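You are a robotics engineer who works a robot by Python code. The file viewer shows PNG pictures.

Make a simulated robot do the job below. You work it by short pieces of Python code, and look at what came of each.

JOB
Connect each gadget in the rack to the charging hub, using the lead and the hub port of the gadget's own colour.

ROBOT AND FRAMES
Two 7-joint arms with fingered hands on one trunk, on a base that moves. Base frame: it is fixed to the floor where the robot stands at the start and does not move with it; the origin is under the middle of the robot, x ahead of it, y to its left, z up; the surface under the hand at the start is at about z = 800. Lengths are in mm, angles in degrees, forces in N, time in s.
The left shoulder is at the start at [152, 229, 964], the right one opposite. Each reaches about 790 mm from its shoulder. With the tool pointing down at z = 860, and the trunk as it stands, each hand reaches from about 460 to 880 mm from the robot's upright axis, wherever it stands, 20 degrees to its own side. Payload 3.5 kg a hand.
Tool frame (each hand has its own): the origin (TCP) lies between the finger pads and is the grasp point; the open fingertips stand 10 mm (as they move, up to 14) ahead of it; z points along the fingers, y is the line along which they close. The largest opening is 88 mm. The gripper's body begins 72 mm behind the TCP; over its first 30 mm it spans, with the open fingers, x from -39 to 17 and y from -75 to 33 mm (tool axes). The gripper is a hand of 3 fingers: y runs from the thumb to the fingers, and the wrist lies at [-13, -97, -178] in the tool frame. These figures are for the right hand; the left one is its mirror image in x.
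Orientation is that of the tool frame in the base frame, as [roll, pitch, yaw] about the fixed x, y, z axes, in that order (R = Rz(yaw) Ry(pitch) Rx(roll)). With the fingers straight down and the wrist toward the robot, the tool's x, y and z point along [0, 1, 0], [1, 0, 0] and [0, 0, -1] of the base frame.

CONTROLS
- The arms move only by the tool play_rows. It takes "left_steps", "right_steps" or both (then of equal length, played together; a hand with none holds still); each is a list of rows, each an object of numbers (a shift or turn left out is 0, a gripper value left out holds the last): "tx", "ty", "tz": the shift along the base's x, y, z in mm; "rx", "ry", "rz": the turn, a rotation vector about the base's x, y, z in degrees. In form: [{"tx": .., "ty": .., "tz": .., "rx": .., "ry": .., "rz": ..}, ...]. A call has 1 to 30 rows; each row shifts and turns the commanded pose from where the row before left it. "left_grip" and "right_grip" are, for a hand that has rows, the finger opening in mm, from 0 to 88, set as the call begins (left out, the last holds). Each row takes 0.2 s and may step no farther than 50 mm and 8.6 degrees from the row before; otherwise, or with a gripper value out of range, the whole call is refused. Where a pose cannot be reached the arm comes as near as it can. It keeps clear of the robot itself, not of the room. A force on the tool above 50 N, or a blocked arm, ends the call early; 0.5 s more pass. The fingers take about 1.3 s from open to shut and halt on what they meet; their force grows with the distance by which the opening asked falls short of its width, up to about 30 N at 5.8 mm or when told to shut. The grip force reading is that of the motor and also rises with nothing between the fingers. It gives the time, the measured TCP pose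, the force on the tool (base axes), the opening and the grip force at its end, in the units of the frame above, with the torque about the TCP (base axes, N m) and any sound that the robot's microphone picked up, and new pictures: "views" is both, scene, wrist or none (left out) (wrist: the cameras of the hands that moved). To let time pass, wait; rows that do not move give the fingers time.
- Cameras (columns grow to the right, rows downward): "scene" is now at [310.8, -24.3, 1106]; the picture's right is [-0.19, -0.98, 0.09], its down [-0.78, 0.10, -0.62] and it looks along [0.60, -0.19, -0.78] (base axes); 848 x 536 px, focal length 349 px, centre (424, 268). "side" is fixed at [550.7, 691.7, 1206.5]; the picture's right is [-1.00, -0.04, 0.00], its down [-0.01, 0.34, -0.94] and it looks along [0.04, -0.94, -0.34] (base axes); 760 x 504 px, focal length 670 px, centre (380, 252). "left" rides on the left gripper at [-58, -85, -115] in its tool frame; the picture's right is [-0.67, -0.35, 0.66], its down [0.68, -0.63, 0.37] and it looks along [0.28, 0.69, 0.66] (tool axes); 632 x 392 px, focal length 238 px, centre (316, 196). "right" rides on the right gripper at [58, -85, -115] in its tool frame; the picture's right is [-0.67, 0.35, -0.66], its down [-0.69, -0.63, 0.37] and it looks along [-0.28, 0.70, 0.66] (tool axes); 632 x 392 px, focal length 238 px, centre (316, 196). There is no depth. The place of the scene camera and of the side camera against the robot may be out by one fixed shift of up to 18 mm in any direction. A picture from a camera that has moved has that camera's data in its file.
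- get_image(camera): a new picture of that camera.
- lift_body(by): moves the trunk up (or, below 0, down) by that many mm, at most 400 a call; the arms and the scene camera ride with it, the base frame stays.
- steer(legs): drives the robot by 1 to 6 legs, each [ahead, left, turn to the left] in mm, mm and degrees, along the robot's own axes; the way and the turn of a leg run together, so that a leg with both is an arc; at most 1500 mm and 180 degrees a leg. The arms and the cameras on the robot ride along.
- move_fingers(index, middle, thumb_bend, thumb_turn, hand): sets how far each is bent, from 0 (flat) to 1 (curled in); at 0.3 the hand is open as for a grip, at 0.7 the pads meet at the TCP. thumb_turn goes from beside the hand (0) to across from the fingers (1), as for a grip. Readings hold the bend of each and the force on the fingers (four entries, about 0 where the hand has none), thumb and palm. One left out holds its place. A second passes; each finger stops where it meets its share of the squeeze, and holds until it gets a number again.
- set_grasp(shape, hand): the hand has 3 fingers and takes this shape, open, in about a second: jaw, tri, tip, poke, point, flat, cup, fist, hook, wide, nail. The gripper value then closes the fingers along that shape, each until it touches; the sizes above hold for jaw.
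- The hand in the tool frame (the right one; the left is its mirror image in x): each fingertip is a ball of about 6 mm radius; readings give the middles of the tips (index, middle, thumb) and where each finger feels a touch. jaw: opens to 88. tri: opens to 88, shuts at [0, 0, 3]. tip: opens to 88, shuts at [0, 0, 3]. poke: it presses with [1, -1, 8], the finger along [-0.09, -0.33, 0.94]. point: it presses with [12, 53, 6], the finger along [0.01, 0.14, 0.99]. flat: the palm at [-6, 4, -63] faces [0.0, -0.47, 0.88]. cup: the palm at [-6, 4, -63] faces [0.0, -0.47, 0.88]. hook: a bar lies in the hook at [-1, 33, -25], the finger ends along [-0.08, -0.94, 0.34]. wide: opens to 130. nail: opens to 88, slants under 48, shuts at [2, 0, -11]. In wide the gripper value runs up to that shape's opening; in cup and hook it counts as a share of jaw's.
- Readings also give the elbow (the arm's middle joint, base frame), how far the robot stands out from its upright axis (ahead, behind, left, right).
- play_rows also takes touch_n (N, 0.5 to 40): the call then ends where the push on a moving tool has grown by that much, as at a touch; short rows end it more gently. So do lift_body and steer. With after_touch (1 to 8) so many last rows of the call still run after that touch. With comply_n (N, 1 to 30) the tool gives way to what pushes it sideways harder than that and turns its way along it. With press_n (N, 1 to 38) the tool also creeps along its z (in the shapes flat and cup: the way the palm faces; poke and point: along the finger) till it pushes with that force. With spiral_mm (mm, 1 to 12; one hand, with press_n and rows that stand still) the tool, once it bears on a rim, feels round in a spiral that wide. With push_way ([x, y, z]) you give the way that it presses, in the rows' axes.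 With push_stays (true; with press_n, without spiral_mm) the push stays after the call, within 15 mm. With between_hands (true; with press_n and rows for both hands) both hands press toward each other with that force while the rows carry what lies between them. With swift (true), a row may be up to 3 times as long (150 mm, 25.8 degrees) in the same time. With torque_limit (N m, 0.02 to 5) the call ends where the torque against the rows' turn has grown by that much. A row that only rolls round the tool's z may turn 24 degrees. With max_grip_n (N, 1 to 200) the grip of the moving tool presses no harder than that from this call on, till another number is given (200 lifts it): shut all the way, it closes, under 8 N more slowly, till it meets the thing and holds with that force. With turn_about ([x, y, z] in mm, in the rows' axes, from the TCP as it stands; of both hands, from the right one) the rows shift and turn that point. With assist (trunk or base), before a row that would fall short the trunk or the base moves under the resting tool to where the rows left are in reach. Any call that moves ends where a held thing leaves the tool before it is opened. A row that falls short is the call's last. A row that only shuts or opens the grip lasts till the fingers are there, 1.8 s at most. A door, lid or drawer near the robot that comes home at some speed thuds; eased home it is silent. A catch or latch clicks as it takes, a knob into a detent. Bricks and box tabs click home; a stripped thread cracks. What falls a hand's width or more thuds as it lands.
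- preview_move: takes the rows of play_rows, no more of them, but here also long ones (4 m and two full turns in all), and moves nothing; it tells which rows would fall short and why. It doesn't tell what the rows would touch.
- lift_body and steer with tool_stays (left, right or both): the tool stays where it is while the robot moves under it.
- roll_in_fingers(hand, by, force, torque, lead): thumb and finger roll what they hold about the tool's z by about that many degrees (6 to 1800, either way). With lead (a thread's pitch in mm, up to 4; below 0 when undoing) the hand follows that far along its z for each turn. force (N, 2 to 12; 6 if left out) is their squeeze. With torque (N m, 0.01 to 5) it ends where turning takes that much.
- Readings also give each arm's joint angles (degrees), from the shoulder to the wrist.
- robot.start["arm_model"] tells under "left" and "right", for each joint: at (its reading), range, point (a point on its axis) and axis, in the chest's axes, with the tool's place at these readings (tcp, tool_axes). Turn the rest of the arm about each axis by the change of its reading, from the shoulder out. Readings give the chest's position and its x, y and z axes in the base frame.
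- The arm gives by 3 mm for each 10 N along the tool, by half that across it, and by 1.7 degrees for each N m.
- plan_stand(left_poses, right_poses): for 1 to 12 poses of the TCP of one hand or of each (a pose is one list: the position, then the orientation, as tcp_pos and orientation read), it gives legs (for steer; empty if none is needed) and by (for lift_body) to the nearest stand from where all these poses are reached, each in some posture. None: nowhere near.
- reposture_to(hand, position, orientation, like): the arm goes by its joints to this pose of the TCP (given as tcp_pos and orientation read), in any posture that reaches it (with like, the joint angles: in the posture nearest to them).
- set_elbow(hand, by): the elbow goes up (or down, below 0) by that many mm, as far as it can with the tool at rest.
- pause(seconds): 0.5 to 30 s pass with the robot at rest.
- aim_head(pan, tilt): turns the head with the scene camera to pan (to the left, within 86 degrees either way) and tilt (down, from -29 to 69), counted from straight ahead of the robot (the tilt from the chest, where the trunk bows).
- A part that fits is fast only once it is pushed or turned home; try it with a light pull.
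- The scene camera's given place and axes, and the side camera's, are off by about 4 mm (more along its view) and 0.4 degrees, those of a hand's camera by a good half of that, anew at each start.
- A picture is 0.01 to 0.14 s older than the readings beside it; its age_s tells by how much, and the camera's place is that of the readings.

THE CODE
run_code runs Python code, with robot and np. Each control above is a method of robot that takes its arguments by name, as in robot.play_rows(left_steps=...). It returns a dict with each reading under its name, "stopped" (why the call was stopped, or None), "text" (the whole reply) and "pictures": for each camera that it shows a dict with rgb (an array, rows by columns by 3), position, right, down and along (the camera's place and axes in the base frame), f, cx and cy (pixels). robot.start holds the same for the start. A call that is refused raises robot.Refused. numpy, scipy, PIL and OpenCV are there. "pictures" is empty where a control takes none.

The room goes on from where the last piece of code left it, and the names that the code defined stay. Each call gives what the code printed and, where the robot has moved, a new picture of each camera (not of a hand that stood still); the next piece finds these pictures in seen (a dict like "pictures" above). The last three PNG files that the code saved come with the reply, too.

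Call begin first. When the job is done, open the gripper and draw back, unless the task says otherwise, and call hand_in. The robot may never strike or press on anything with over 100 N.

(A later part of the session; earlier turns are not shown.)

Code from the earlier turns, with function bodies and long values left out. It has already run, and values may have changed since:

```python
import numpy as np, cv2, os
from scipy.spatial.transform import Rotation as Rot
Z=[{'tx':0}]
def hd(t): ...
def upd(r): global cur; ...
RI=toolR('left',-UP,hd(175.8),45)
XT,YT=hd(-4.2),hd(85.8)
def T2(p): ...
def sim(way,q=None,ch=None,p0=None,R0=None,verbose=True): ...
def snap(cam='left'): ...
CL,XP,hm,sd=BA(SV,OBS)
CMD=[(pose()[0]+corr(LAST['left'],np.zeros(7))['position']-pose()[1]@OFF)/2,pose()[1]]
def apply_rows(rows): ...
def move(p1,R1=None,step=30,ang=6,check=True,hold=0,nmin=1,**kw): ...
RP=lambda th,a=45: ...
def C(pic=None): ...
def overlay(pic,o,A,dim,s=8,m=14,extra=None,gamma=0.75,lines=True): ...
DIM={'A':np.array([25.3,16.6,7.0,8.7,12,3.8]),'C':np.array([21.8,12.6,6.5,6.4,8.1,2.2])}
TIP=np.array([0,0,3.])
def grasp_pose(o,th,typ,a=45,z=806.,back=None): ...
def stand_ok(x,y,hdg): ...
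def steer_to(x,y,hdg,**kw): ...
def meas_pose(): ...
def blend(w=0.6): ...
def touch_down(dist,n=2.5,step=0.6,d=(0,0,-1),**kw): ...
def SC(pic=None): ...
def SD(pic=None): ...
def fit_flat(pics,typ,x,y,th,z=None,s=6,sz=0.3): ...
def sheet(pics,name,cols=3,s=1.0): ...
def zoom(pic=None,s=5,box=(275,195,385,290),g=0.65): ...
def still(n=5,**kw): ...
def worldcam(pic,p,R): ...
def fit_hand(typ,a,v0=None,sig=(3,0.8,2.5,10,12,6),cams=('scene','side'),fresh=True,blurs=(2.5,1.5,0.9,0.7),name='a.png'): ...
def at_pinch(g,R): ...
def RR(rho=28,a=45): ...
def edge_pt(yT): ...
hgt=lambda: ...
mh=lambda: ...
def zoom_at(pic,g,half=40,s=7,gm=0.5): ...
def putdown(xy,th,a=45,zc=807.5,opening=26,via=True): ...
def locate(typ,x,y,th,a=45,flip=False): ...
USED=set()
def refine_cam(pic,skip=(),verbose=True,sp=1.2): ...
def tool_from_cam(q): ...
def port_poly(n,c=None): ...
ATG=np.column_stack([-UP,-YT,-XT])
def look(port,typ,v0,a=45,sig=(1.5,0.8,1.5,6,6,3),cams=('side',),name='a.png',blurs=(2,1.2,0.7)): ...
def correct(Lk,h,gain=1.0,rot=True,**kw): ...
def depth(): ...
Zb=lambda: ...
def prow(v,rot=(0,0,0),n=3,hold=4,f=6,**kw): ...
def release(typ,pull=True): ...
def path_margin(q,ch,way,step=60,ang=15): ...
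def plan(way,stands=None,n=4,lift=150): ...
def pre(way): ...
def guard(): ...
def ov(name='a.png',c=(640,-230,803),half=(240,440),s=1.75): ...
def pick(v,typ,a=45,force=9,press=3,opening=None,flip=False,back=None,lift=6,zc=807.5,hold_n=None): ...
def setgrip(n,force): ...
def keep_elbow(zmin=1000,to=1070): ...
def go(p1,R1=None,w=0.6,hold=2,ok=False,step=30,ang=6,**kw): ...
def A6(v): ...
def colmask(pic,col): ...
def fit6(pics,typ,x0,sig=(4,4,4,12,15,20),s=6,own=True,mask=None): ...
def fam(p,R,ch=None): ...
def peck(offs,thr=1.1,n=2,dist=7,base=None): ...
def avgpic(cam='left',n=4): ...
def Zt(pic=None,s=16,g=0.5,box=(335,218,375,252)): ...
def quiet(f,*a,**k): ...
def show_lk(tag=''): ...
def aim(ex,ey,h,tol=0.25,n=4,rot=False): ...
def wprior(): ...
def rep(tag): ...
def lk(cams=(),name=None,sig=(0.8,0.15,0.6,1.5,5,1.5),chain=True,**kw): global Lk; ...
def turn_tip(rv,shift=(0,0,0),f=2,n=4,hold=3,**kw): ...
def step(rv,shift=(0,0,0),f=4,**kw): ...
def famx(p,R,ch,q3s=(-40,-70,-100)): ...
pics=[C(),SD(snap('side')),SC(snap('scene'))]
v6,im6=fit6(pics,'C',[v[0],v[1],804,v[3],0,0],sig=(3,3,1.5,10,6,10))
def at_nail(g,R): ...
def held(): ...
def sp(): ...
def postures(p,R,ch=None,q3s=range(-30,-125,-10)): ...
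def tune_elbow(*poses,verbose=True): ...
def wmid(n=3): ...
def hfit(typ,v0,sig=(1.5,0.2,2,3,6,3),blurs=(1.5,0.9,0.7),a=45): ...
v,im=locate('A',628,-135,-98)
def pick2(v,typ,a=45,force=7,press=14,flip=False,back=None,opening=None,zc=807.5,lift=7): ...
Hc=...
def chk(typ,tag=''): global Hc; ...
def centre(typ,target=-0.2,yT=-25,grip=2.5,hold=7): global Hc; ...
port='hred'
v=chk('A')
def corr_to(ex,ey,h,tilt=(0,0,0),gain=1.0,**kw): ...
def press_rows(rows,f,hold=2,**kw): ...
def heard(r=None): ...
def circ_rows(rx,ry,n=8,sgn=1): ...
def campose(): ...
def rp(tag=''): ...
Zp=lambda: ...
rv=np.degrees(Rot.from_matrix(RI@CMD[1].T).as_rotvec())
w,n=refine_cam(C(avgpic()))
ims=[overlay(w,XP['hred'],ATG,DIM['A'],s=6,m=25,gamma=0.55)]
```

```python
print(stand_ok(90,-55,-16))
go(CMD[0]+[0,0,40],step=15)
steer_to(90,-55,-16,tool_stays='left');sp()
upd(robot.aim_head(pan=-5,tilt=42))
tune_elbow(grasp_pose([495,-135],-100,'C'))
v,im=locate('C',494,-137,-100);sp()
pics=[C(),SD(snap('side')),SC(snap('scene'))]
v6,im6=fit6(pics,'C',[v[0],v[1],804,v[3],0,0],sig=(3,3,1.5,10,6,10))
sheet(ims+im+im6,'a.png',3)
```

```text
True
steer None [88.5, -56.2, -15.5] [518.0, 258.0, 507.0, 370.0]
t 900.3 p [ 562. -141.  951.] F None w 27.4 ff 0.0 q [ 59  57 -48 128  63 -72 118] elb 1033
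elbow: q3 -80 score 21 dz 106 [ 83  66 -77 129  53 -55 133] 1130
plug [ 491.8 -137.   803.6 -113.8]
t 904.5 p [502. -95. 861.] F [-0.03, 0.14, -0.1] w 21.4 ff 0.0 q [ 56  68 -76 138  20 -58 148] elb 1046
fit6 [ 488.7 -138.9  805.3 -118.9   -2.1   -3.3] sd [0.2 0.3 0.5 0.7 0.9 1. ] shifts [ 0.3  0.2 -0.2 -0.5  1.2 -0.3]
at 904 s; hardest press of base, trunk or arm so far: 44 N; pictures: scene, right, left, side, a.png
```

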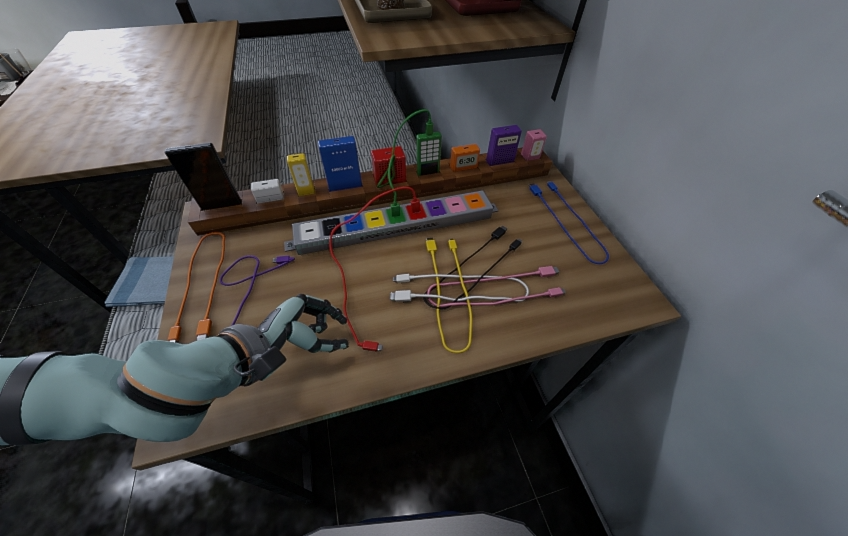

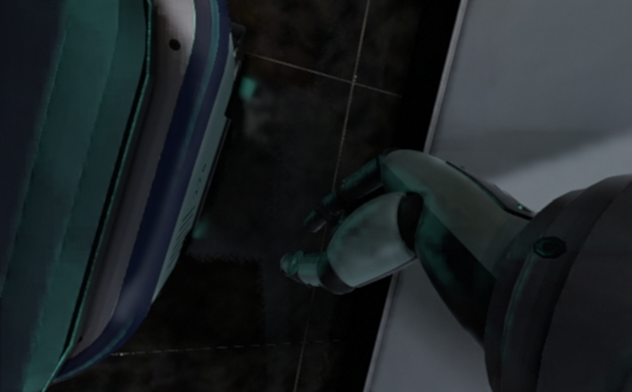

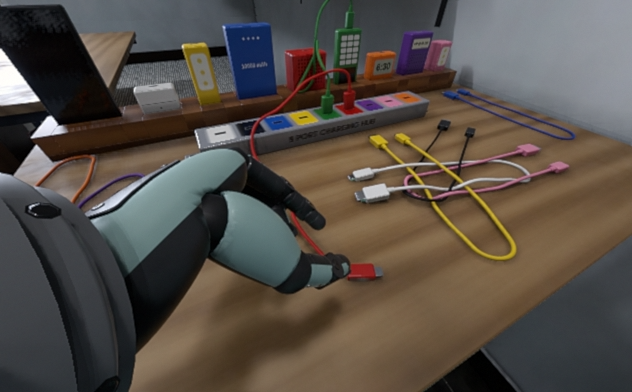

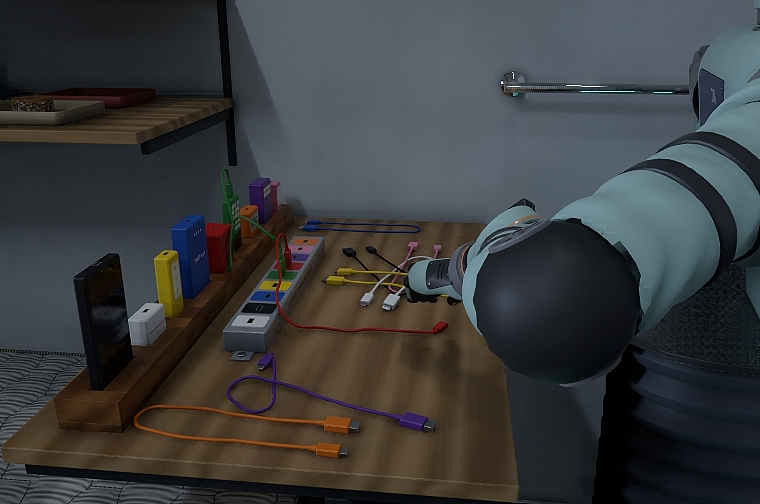

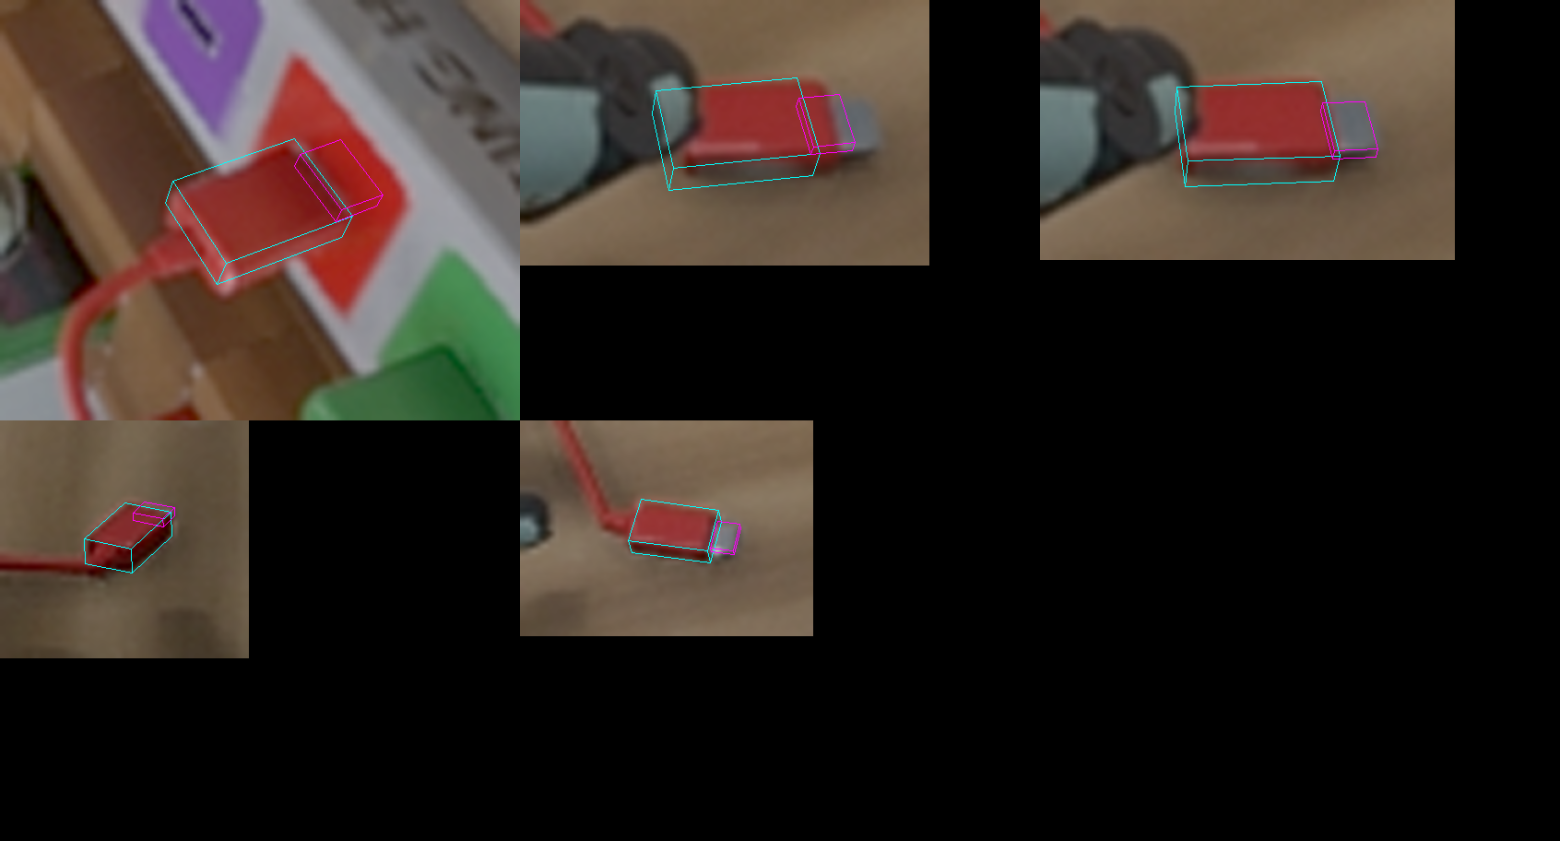

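```python
def pick3(v,typ,a=45,force=6,flip=False,back=None,opening=None,zc=807.5,lift=8,th=None):
    th=v[3] if th is None else th;g=np.array([v[0],v[1],zc])-hd(v[3])*(DIM[typ][0]/2+1.5 if back is None else back)
    R=RP(th+(180 if flip else 0),a)
    go(*at_pinch(g+[0,0,22],R),left_grip=opening or DIM[typ][1]+10,max_grip_n=200)
    go(*at_pinch(g+[0,0,7],R),step=6,w=0.4);go(*at_pinch(g+[0,0,3],R),step=2,w=0.3)
    r=touch_down(8,n=2,step=0.5);P=dict(push_way=[0,0,-1],push_stays=True)
    still(3,press_n=2.5,**P);zz=(meas_pose()[0]+R@TIP)[2];print('down: pinch z %.1f'%zz,cur['left_finger forces'])
    if zz>810.0: raise RuntimeError('fingers stand on something')
    still(8,left_grip=0,max_grip_n=4,press_n=2.5,**P)
    still(4,left_grip=0,max_grip_n=force,press_n=2.5,**P)
    still(1);blend(1.0)
    go(CMD[0]+[0,0,lift],step=3,w=0.5);sp()
    if not held(): raise RuntimeError('nothing held')
def inhand(typ,u=-3):
    global Hc
    w0=wmid(3);Hc=hfit(typ,[0.8,w0,u,0,0,0],sig=(1.5,0.2,2,3,6,3),blurs=(2,1.2,0.7));print('in hand',Hc['v'].round(1))
pick3(v6,'C');inhand('C',-2);i0=Hc['ims']
ims=centre('C',target=-0.5)
sheet(i0+ims,'a.png',4)
```

```text
down: pinch z 808.8 [0.2, 0.0, 0.0, 0.1, 1.1, 0.0]
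t 915.1 p [ 497. -127.  818.] F [-0.01, -0.1, -0.3] w 6.3 ff 3.6 q [ 63  62 -85 124  18 -30 128] elb 1047
in hand [ 0.8 -0.9 -3.9 -0.9  1.5 -2.5]
up t 916.8 ff 3.5 w 8.2 hand [ 1.3 -0.8 -3.8 -1.9  2.2  0.8]
over t 920.7 ff 3.3 w 6.9 hand [ 1.2 -0.8 -4.  -1.5 -2.2 -2. ]
contact at -0.9 [3.4, 0.0, 0.1, 0.0, 3.9, 0.0]
loose t 925.2 ff 3.4 w 6.4 hand [ 1.6 -0.8 -3.9 -6.2 -1.3 -2.8]
F 3.7 t 926.7 ff 3.6 w 6.6 hand [ 1.7 -0.8 -3.3 -7.5 -2.4 -3.7]
F 4.3 t 928.2 ff 3.3 w 6.6 hand [ 1.8 -0.8 -3.8 -9.1 -2.5 -4.1]
F 5.3 t 929.7 ff 3.4 w 6.6 hand [ 1.5 -0.7 -3.  -8.9 -2.5 -3.8]
F 4.8 t 931.2 ff 3.9 w 6.6 hand [ 1.5 -0.7 -1.4 -8.  -2.6 -4.3]
F 5.2 t 932.5 ff 3.6 w 6.6 hand [ 2.  -0.6  0.1 -7.4 -2.4 -4.7]
off t 935.0 ff 4.5 w 4.3 hand [ 1.1 -0.5 -0.7 -4.3 -5.1 -5.7]
at 935 s; hardest press of base, trunk or arm so far: 44 N; pictures: scene, left, side, a.png
```

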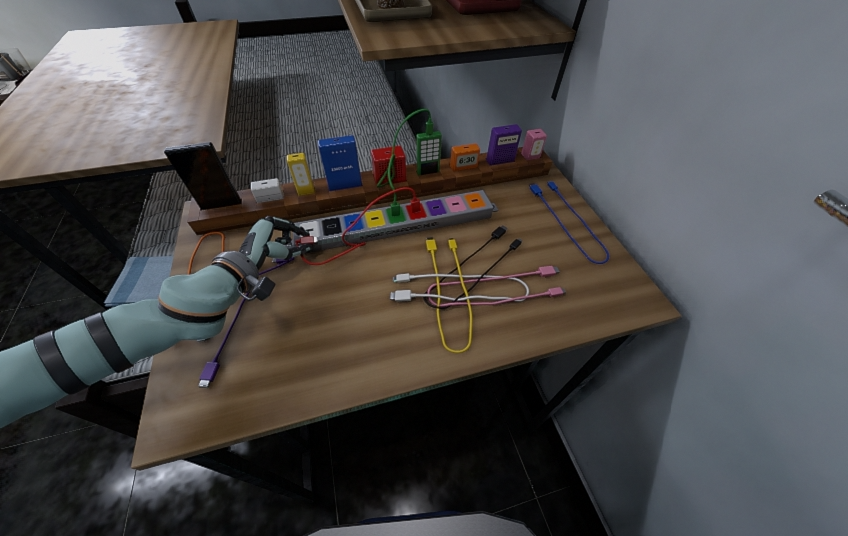

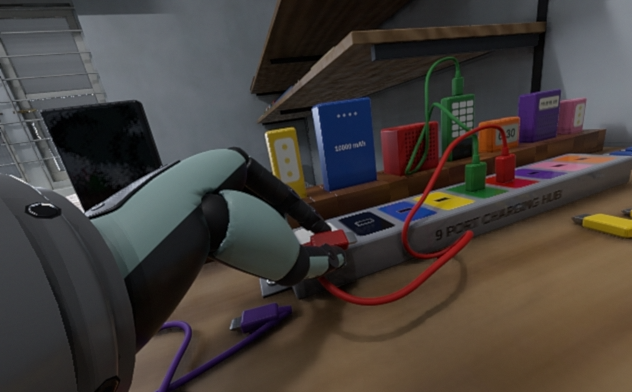

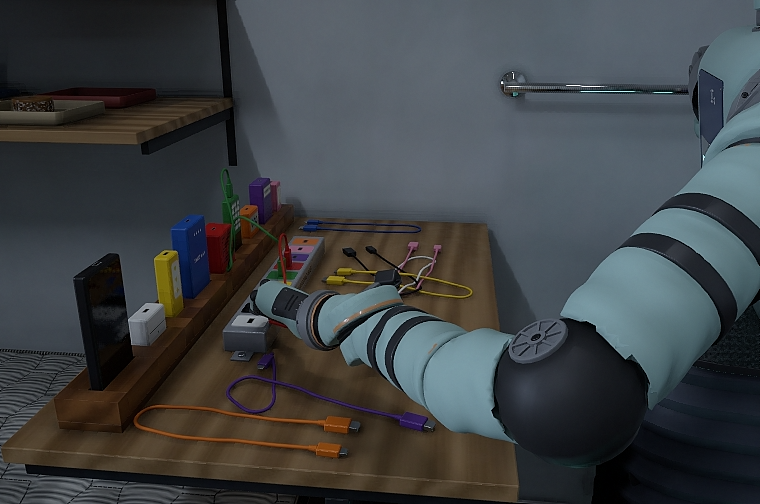

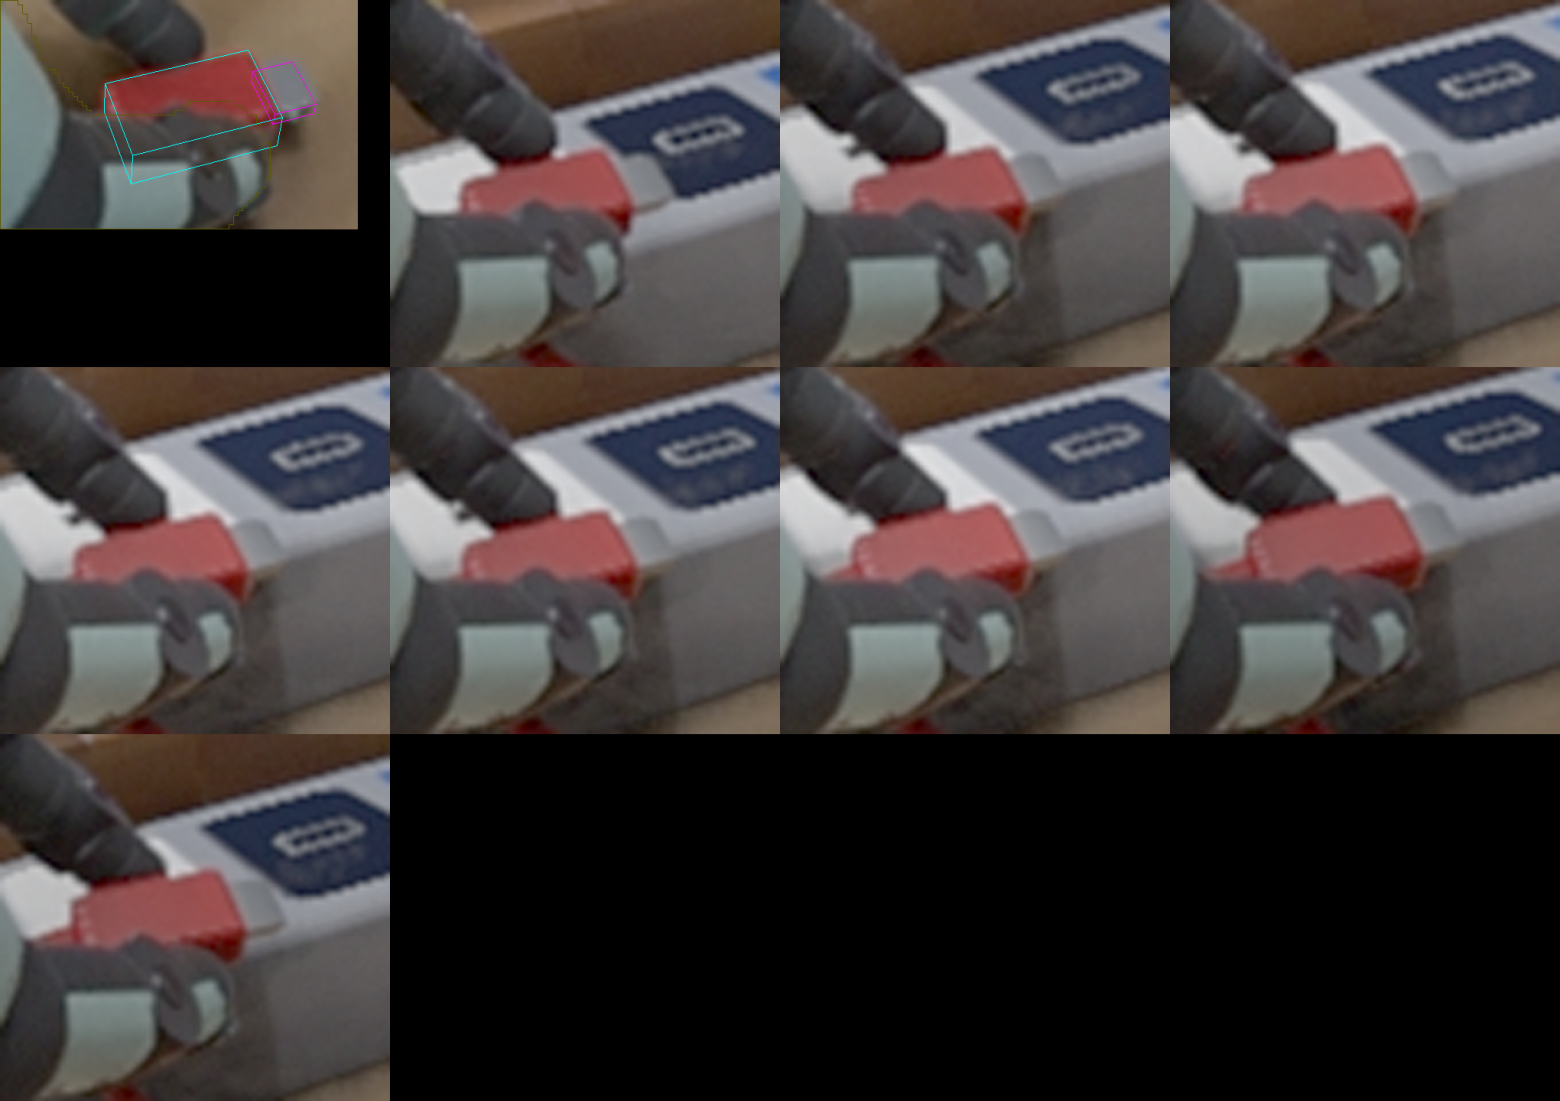

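```python
still(5,left_grip=0,max_grip_n=14);chk('C','firm')
go(*at_pinch([660,-110,910],RP(-100,45)),step=12,ang=4);chk('C')
port='gred';Rin=Rot.from_rotvec(np.radians(YT*3)).as_matrix()@RI
tune_elbow(at_pinch(XP[port]+[0,0,30],Rin),tuple(CMD))
way=[at_pinch([720,-220,990],Rin),at_pinch(XP[port]-XT*10+[0,0,90],Rin)]
sim(way);pre(way)
go(*way[0],step=12,ang=5);sp();chk('C')
tune_elbow(at_pinch(XP[port]+[0,0,25],Rin))
go(*way[1],step=10,ang=4);sp();v=chk('C')
sd=SD(avgpic('side'));sc=SC(avgpic('scene'));w=C(avgpic())
sheet([zoom_at(sd,XP[port]+[0,0,20],60,5,0.6),zoom_at(sc,XP[port]+[0,0,20],60,5,0.6),zoom_at(w,XP[port],100,3,0.55)],'a.png',3)
```

```text
firm t 936.0 ff 7.4 w 4.2 hand [ 1.4 -0.5 -1.3 -2.6 -5.  -5.4]
elbow 978.3 -> 1044.2 
 t 939.3 ff 7.8 w 1.2 hand [ 1.2 -0.6 -1.4 -0.3  2.  -5.7]
elbow: q3 -90 score 40 dz -29 [ 84  68 -88 111  41 -28 129] 1137
   [ 718.  -219.9  992.2] q [ 132.   33. -134.   87.   34.   -8.   59.] err 0.0 elb [ 482.   81. 1294.] (86.9, 'hub', 'h12')
   [ 818.7 -260.7  987.8] q [ 119.   15. -144.   39.   11.   24.   75.] err 0.2 elb [ 492.    7. 1202.] (64.7, 'blue', 'h11')
preview: every row is in reach
t 946.7 p [ 718. -219.  992.] F [0.46, 0.11, -0.04] w 0.0 ff 8.7 q [ 132   36 -132   89   37  -10   55] elb 1295
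 t 946.7 ff 8.7 w 0.0 hand [ 1.7 -0.6 -2.9  1.9  0.4 -7.2]
elbow: q3 -90 score 39 dz -108 [105  46 -90  89  72 -38   4] 1192
t 952.5 p [ 819. -261.  988.] F [0.08, 0.08, 0.02] w 0.0 ff 12.1 q [100  25 -80  44 104 -39 -44] elb 1139
 t 952.5 ff 12.1 w 0.0 hand [ 3.  -0.6 -7.  -9.1  3.9 -9.6]
at 953 s; hardest press of base, trunk or arm so far: 44 N; pictures: scene, left, side, a.png
```

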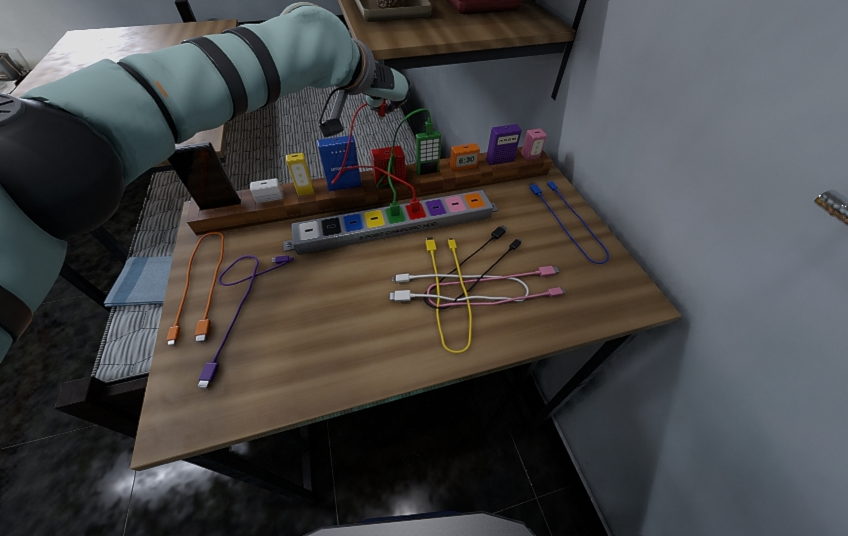

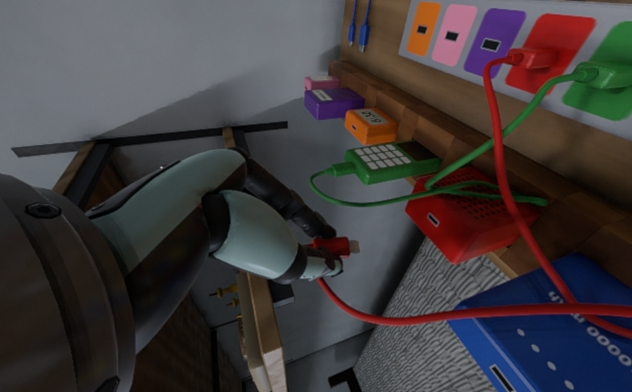

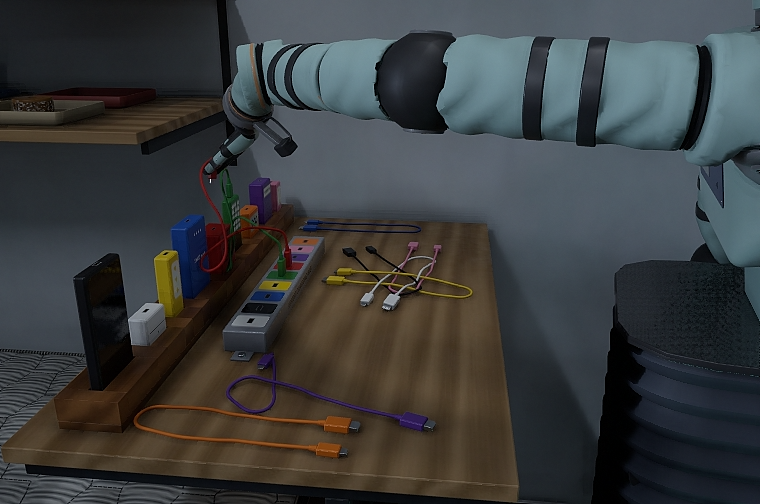

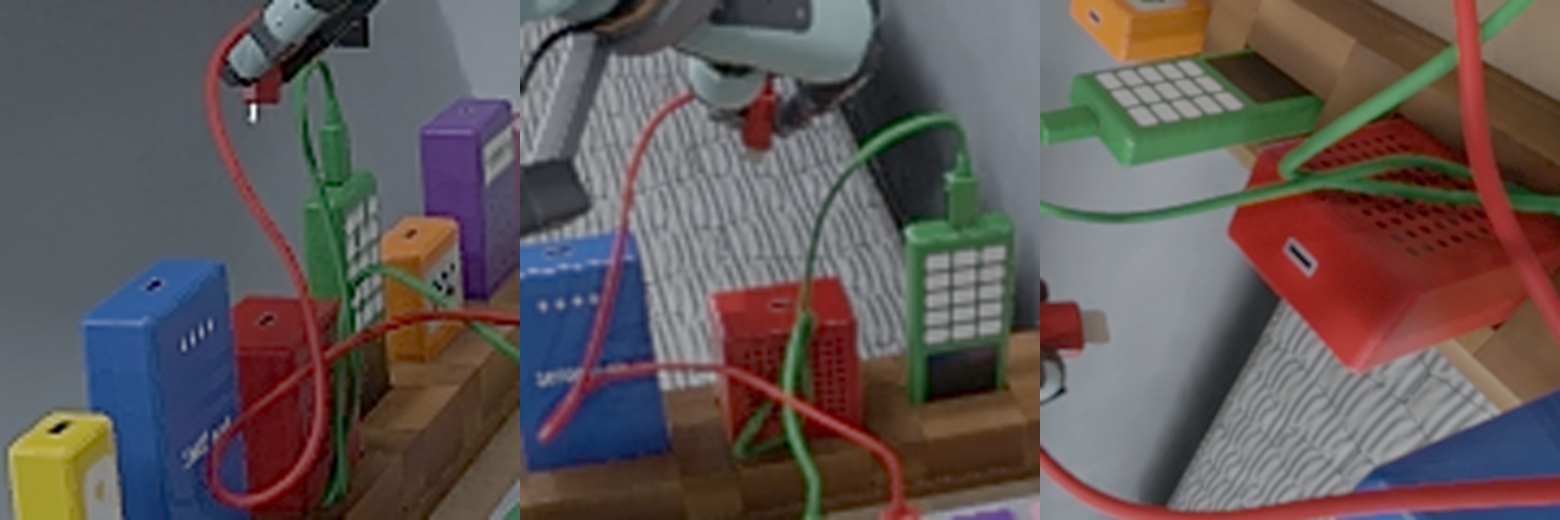

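```python
print(cur['left_fingertips'],cur.get('left_touch'),cur['left_bend'],cur['left_grasp_force'],cur['left_finger forces'])
H=fit_hand('C',45,v0=[2.5,-3,-3,0,3,-8],sig=(2,2,3,8,8,6),name=None)
sheet([zoom(avgpic(),7,(270,190,380,295),0.5)]+H['ims'],'a.png',2)
```

```text
[[-3.4, 3.7, 4.0], [7.2, -2.1, -48.5], [4.0, -13.8, 3.7]] [[-2.1, 2.3, 4.1], None, [2.8, -11.7, 3.6]] [0.67, 1.0, 0.7, 1.0] 6.1 [12.1, 0.1, 0.0, 0.0, 12.2, 0.0]
in hand d,w,u,roll,pitch,yaw [  1.4  -4.   -3.5   1.3  -0.8 -15.2] sd [0.2 0.2 0.4 1.1 0.7 0.6] shift [0.2 0.9 0.1] tip [-10.5  -8.6  18.2]
at 953 s; hardest press of base, trunk or arm so far: 44 N; pictures: a.png
```

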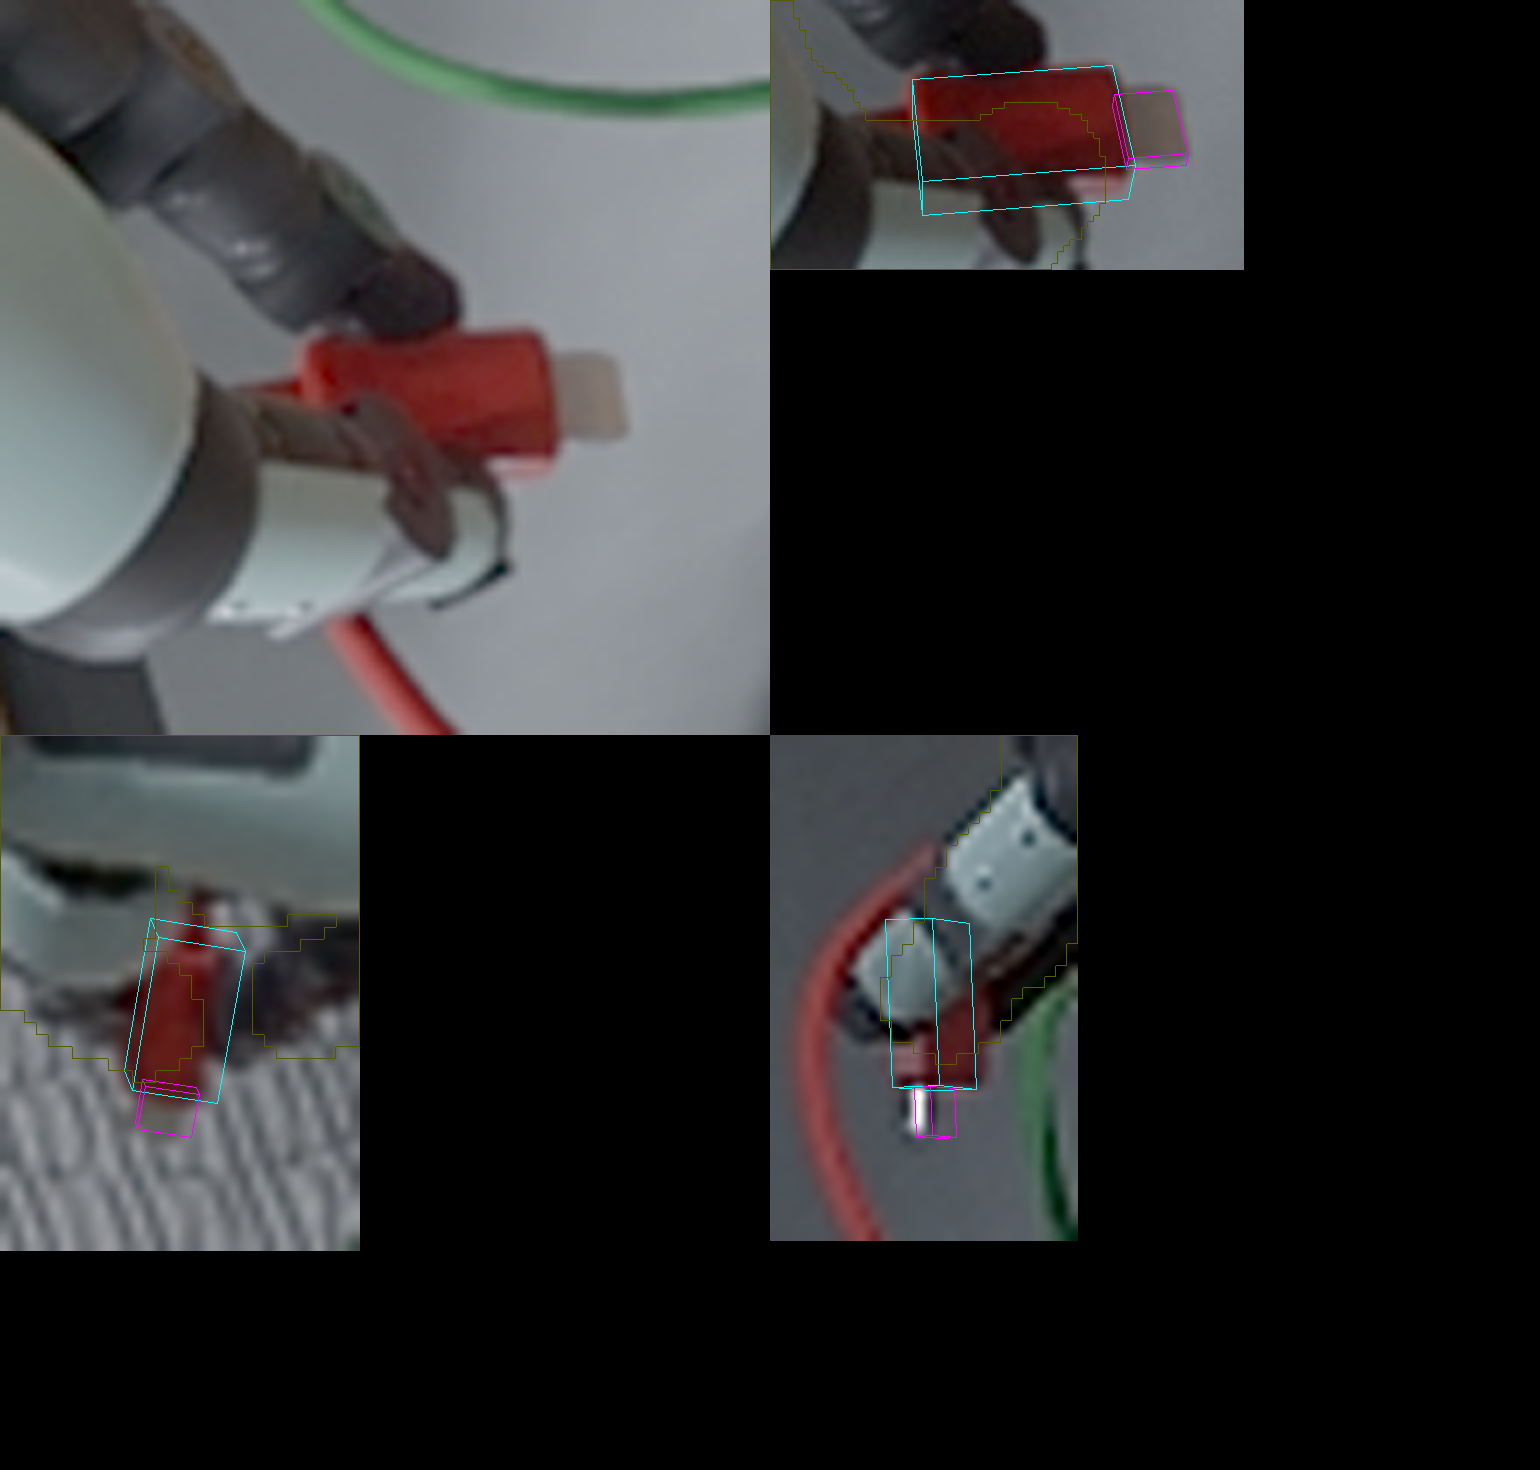

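```python
def fs(tag=''):
    f=cur['left_fingertips'];print(tag,'t',cur['time_s'],'ff',cur['left_finger forces'][0],cur['left_finger forces'][4],'gf',cur['left_grasp_force'],'w',cur['left_width'],'tips',f[0],f[2],'bend',cur['left_bend'])
still(3,left_grip=0,max_grip_n=4);fs();ims=[Zb()]
move(*at_pinch([700,-200,960],Rin),step=30,views='wrist');fs();ims.append(Zb())
still(4);fs();ims.append(Zb())
sheet(ims,'a.png',3)
```

```text
t 953.3 ff 8.0 8.0 gf 2.8 w 0.0 tips [-0.8, 6.3, 3.9] [3.3, -14.9, 4.4] bend [0.65, 0.98, 0.7, 1.0]
 t 954.9 ff 9.2 9.1 gf 3.8 w 0.0 tips [-2.3, 6.0, 4.4] [2.4, -13.6, 4.1] bend [0.65, 0.98, 0.7, 1.0]
 t 956.5 ff 8.7 8.8 gf 3.4 w 0.0 tips [-1.5, 4.9, 4.0] [1.9, -15.0, 3.5] bend [0.66, 0.97, 0.7, 1.0]
at 956 s; hardest press of base, trunk or arm so far: 44 N; pictures: scene, left, side, a.png
```

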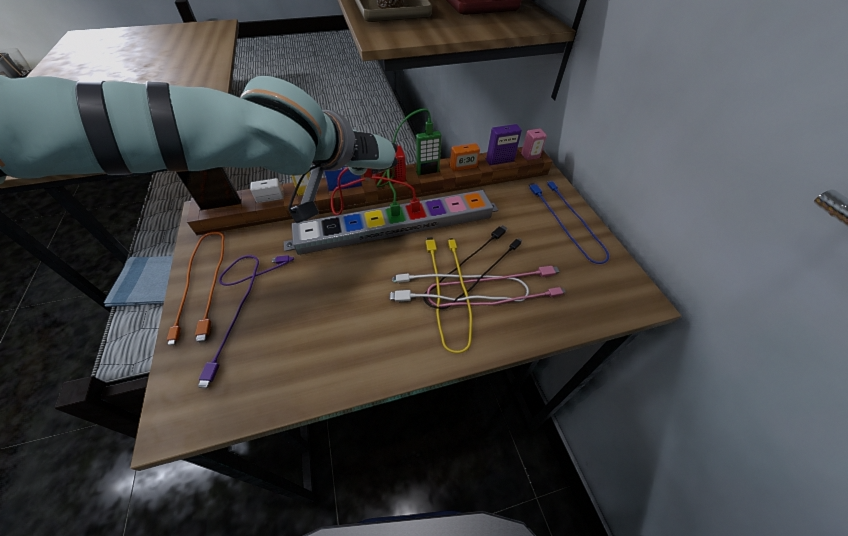

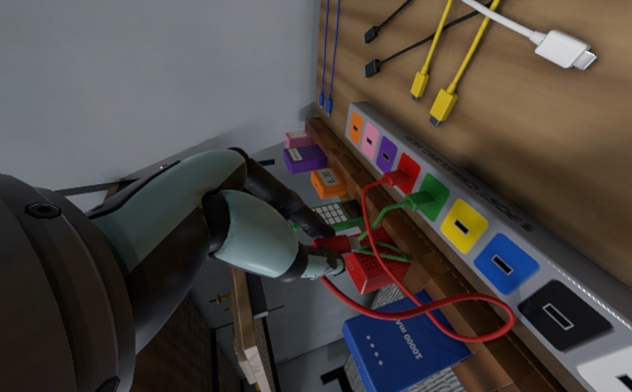

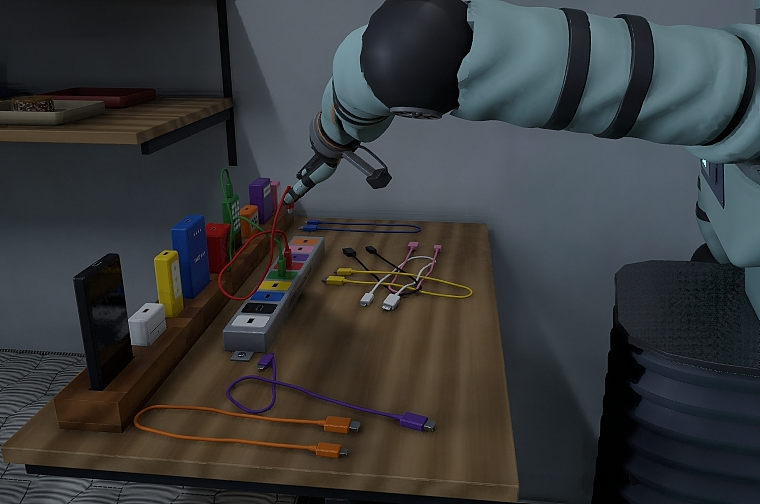

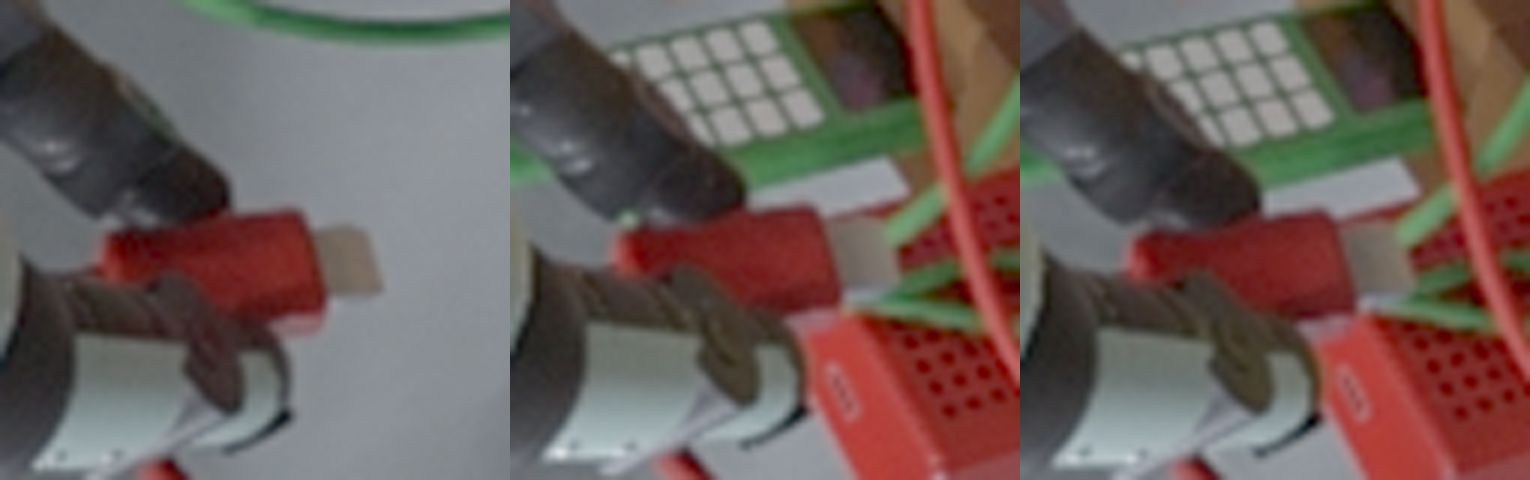

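```python
go(*at_pinch([620,-130,900],RP(-110,45)),step=15,ang=6);fs()
tune_elbow(grasp_pose([600,-140],-110,'C'))
go(*at_pinch([600,-125,816],RP(-110,45)),step=10,ang=6);fs();ims=[Zb()]
for g_ in (2,1):
    still(6,left_grip=0,max_grip_n=g_);fs('max %d'%g_);ims.append(Zb())
touch_down(10,n=1.5,step=0.8);still(5,left_grip=24,max_grip_n=200);fs('open');go(CMD[0]+[0,0,40],step=12)
def locate2(typ,x,y,th,a=45,flip=False,z=805):
    R=RP(th+(180 if flip else 0),a);g=np.array([x,y,807.5])-hd(th)*12
    go(*at_pinch(g+R[:,0]*np.array([1,1,0])/max(0.3,np.linalg.norm(R[:2,0]))*42+[0,0,48],R),w=0.8,left_grip=DIM[typ][1]+10,max_grip_n=200)
    pics=[C(),SD(snap('side')),SC(snap('scene'))]
    v,im=quiet(fit_flat,[pics[0]],typ,x,y,th,z=z,sz=1)
    return fit6(pics,typ,[v[0],v[1],min(v[2],806),v[3],0,0],sig=(3,3,2,10,8,10))
v6,im=locate2('C',597,-137,-120)
sheet(ims+im,'a.png',3)
```

```text
t 962.0 ff 8.3 8.3 gf 2.9 w 0.0 tips [-1.5, 4.9, 4.0] [1.9, -15.0, 3.5] bend [0.66, 0.97, 0.7, 1.0]
elbow: q3 -80 score 34 dz 34 [ 74  66 -77 112  53 -27 106] 1099
 t 965.6 ff 8.1 8.3 gf 3.2 w 0.0 tips [-1.5, 4.9, 4.0] [1.9, -15.0, 3.5] bend [0.66, 0.97, 0.7, 1.0]
max 2 t 966.9 ff 6.2 6.4 gf 2.0 w 0.0 tips [-1.2, 6.5, 3.3] [2.1, -13.5, 4.3] bend [0.65, 0.96, 0.7, 1.0]
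max 1 t 968.2 ff 6.7 6.8 gf 0.7 w 0.0 tips [-1.6, 4.6, 4.3] [2.1, -14.8, 4.5] bend [0.66, 0.94, 0.7, 1.0]
open t 972.5 ff 0.0 0.1 gf 0.1 w 24.0 tips [0.1, 17.9, 3.0] [-0.3, -18.9, 3.6] bend [0.58, 0.93, 0.59, 1.0]
fit6 [ 599.8 -139.4  803.2 -114.5    0.2  -14.1] sd [0.4 0.5 0.7 1.2 1.5 2.2] shifts [-0.6  0.1 -0.4 -0.8  1.  -0.6]
at 976 s; hardest press of base, trunk or arm so far: 44 N; pictures: scene, left, side, a.png
```

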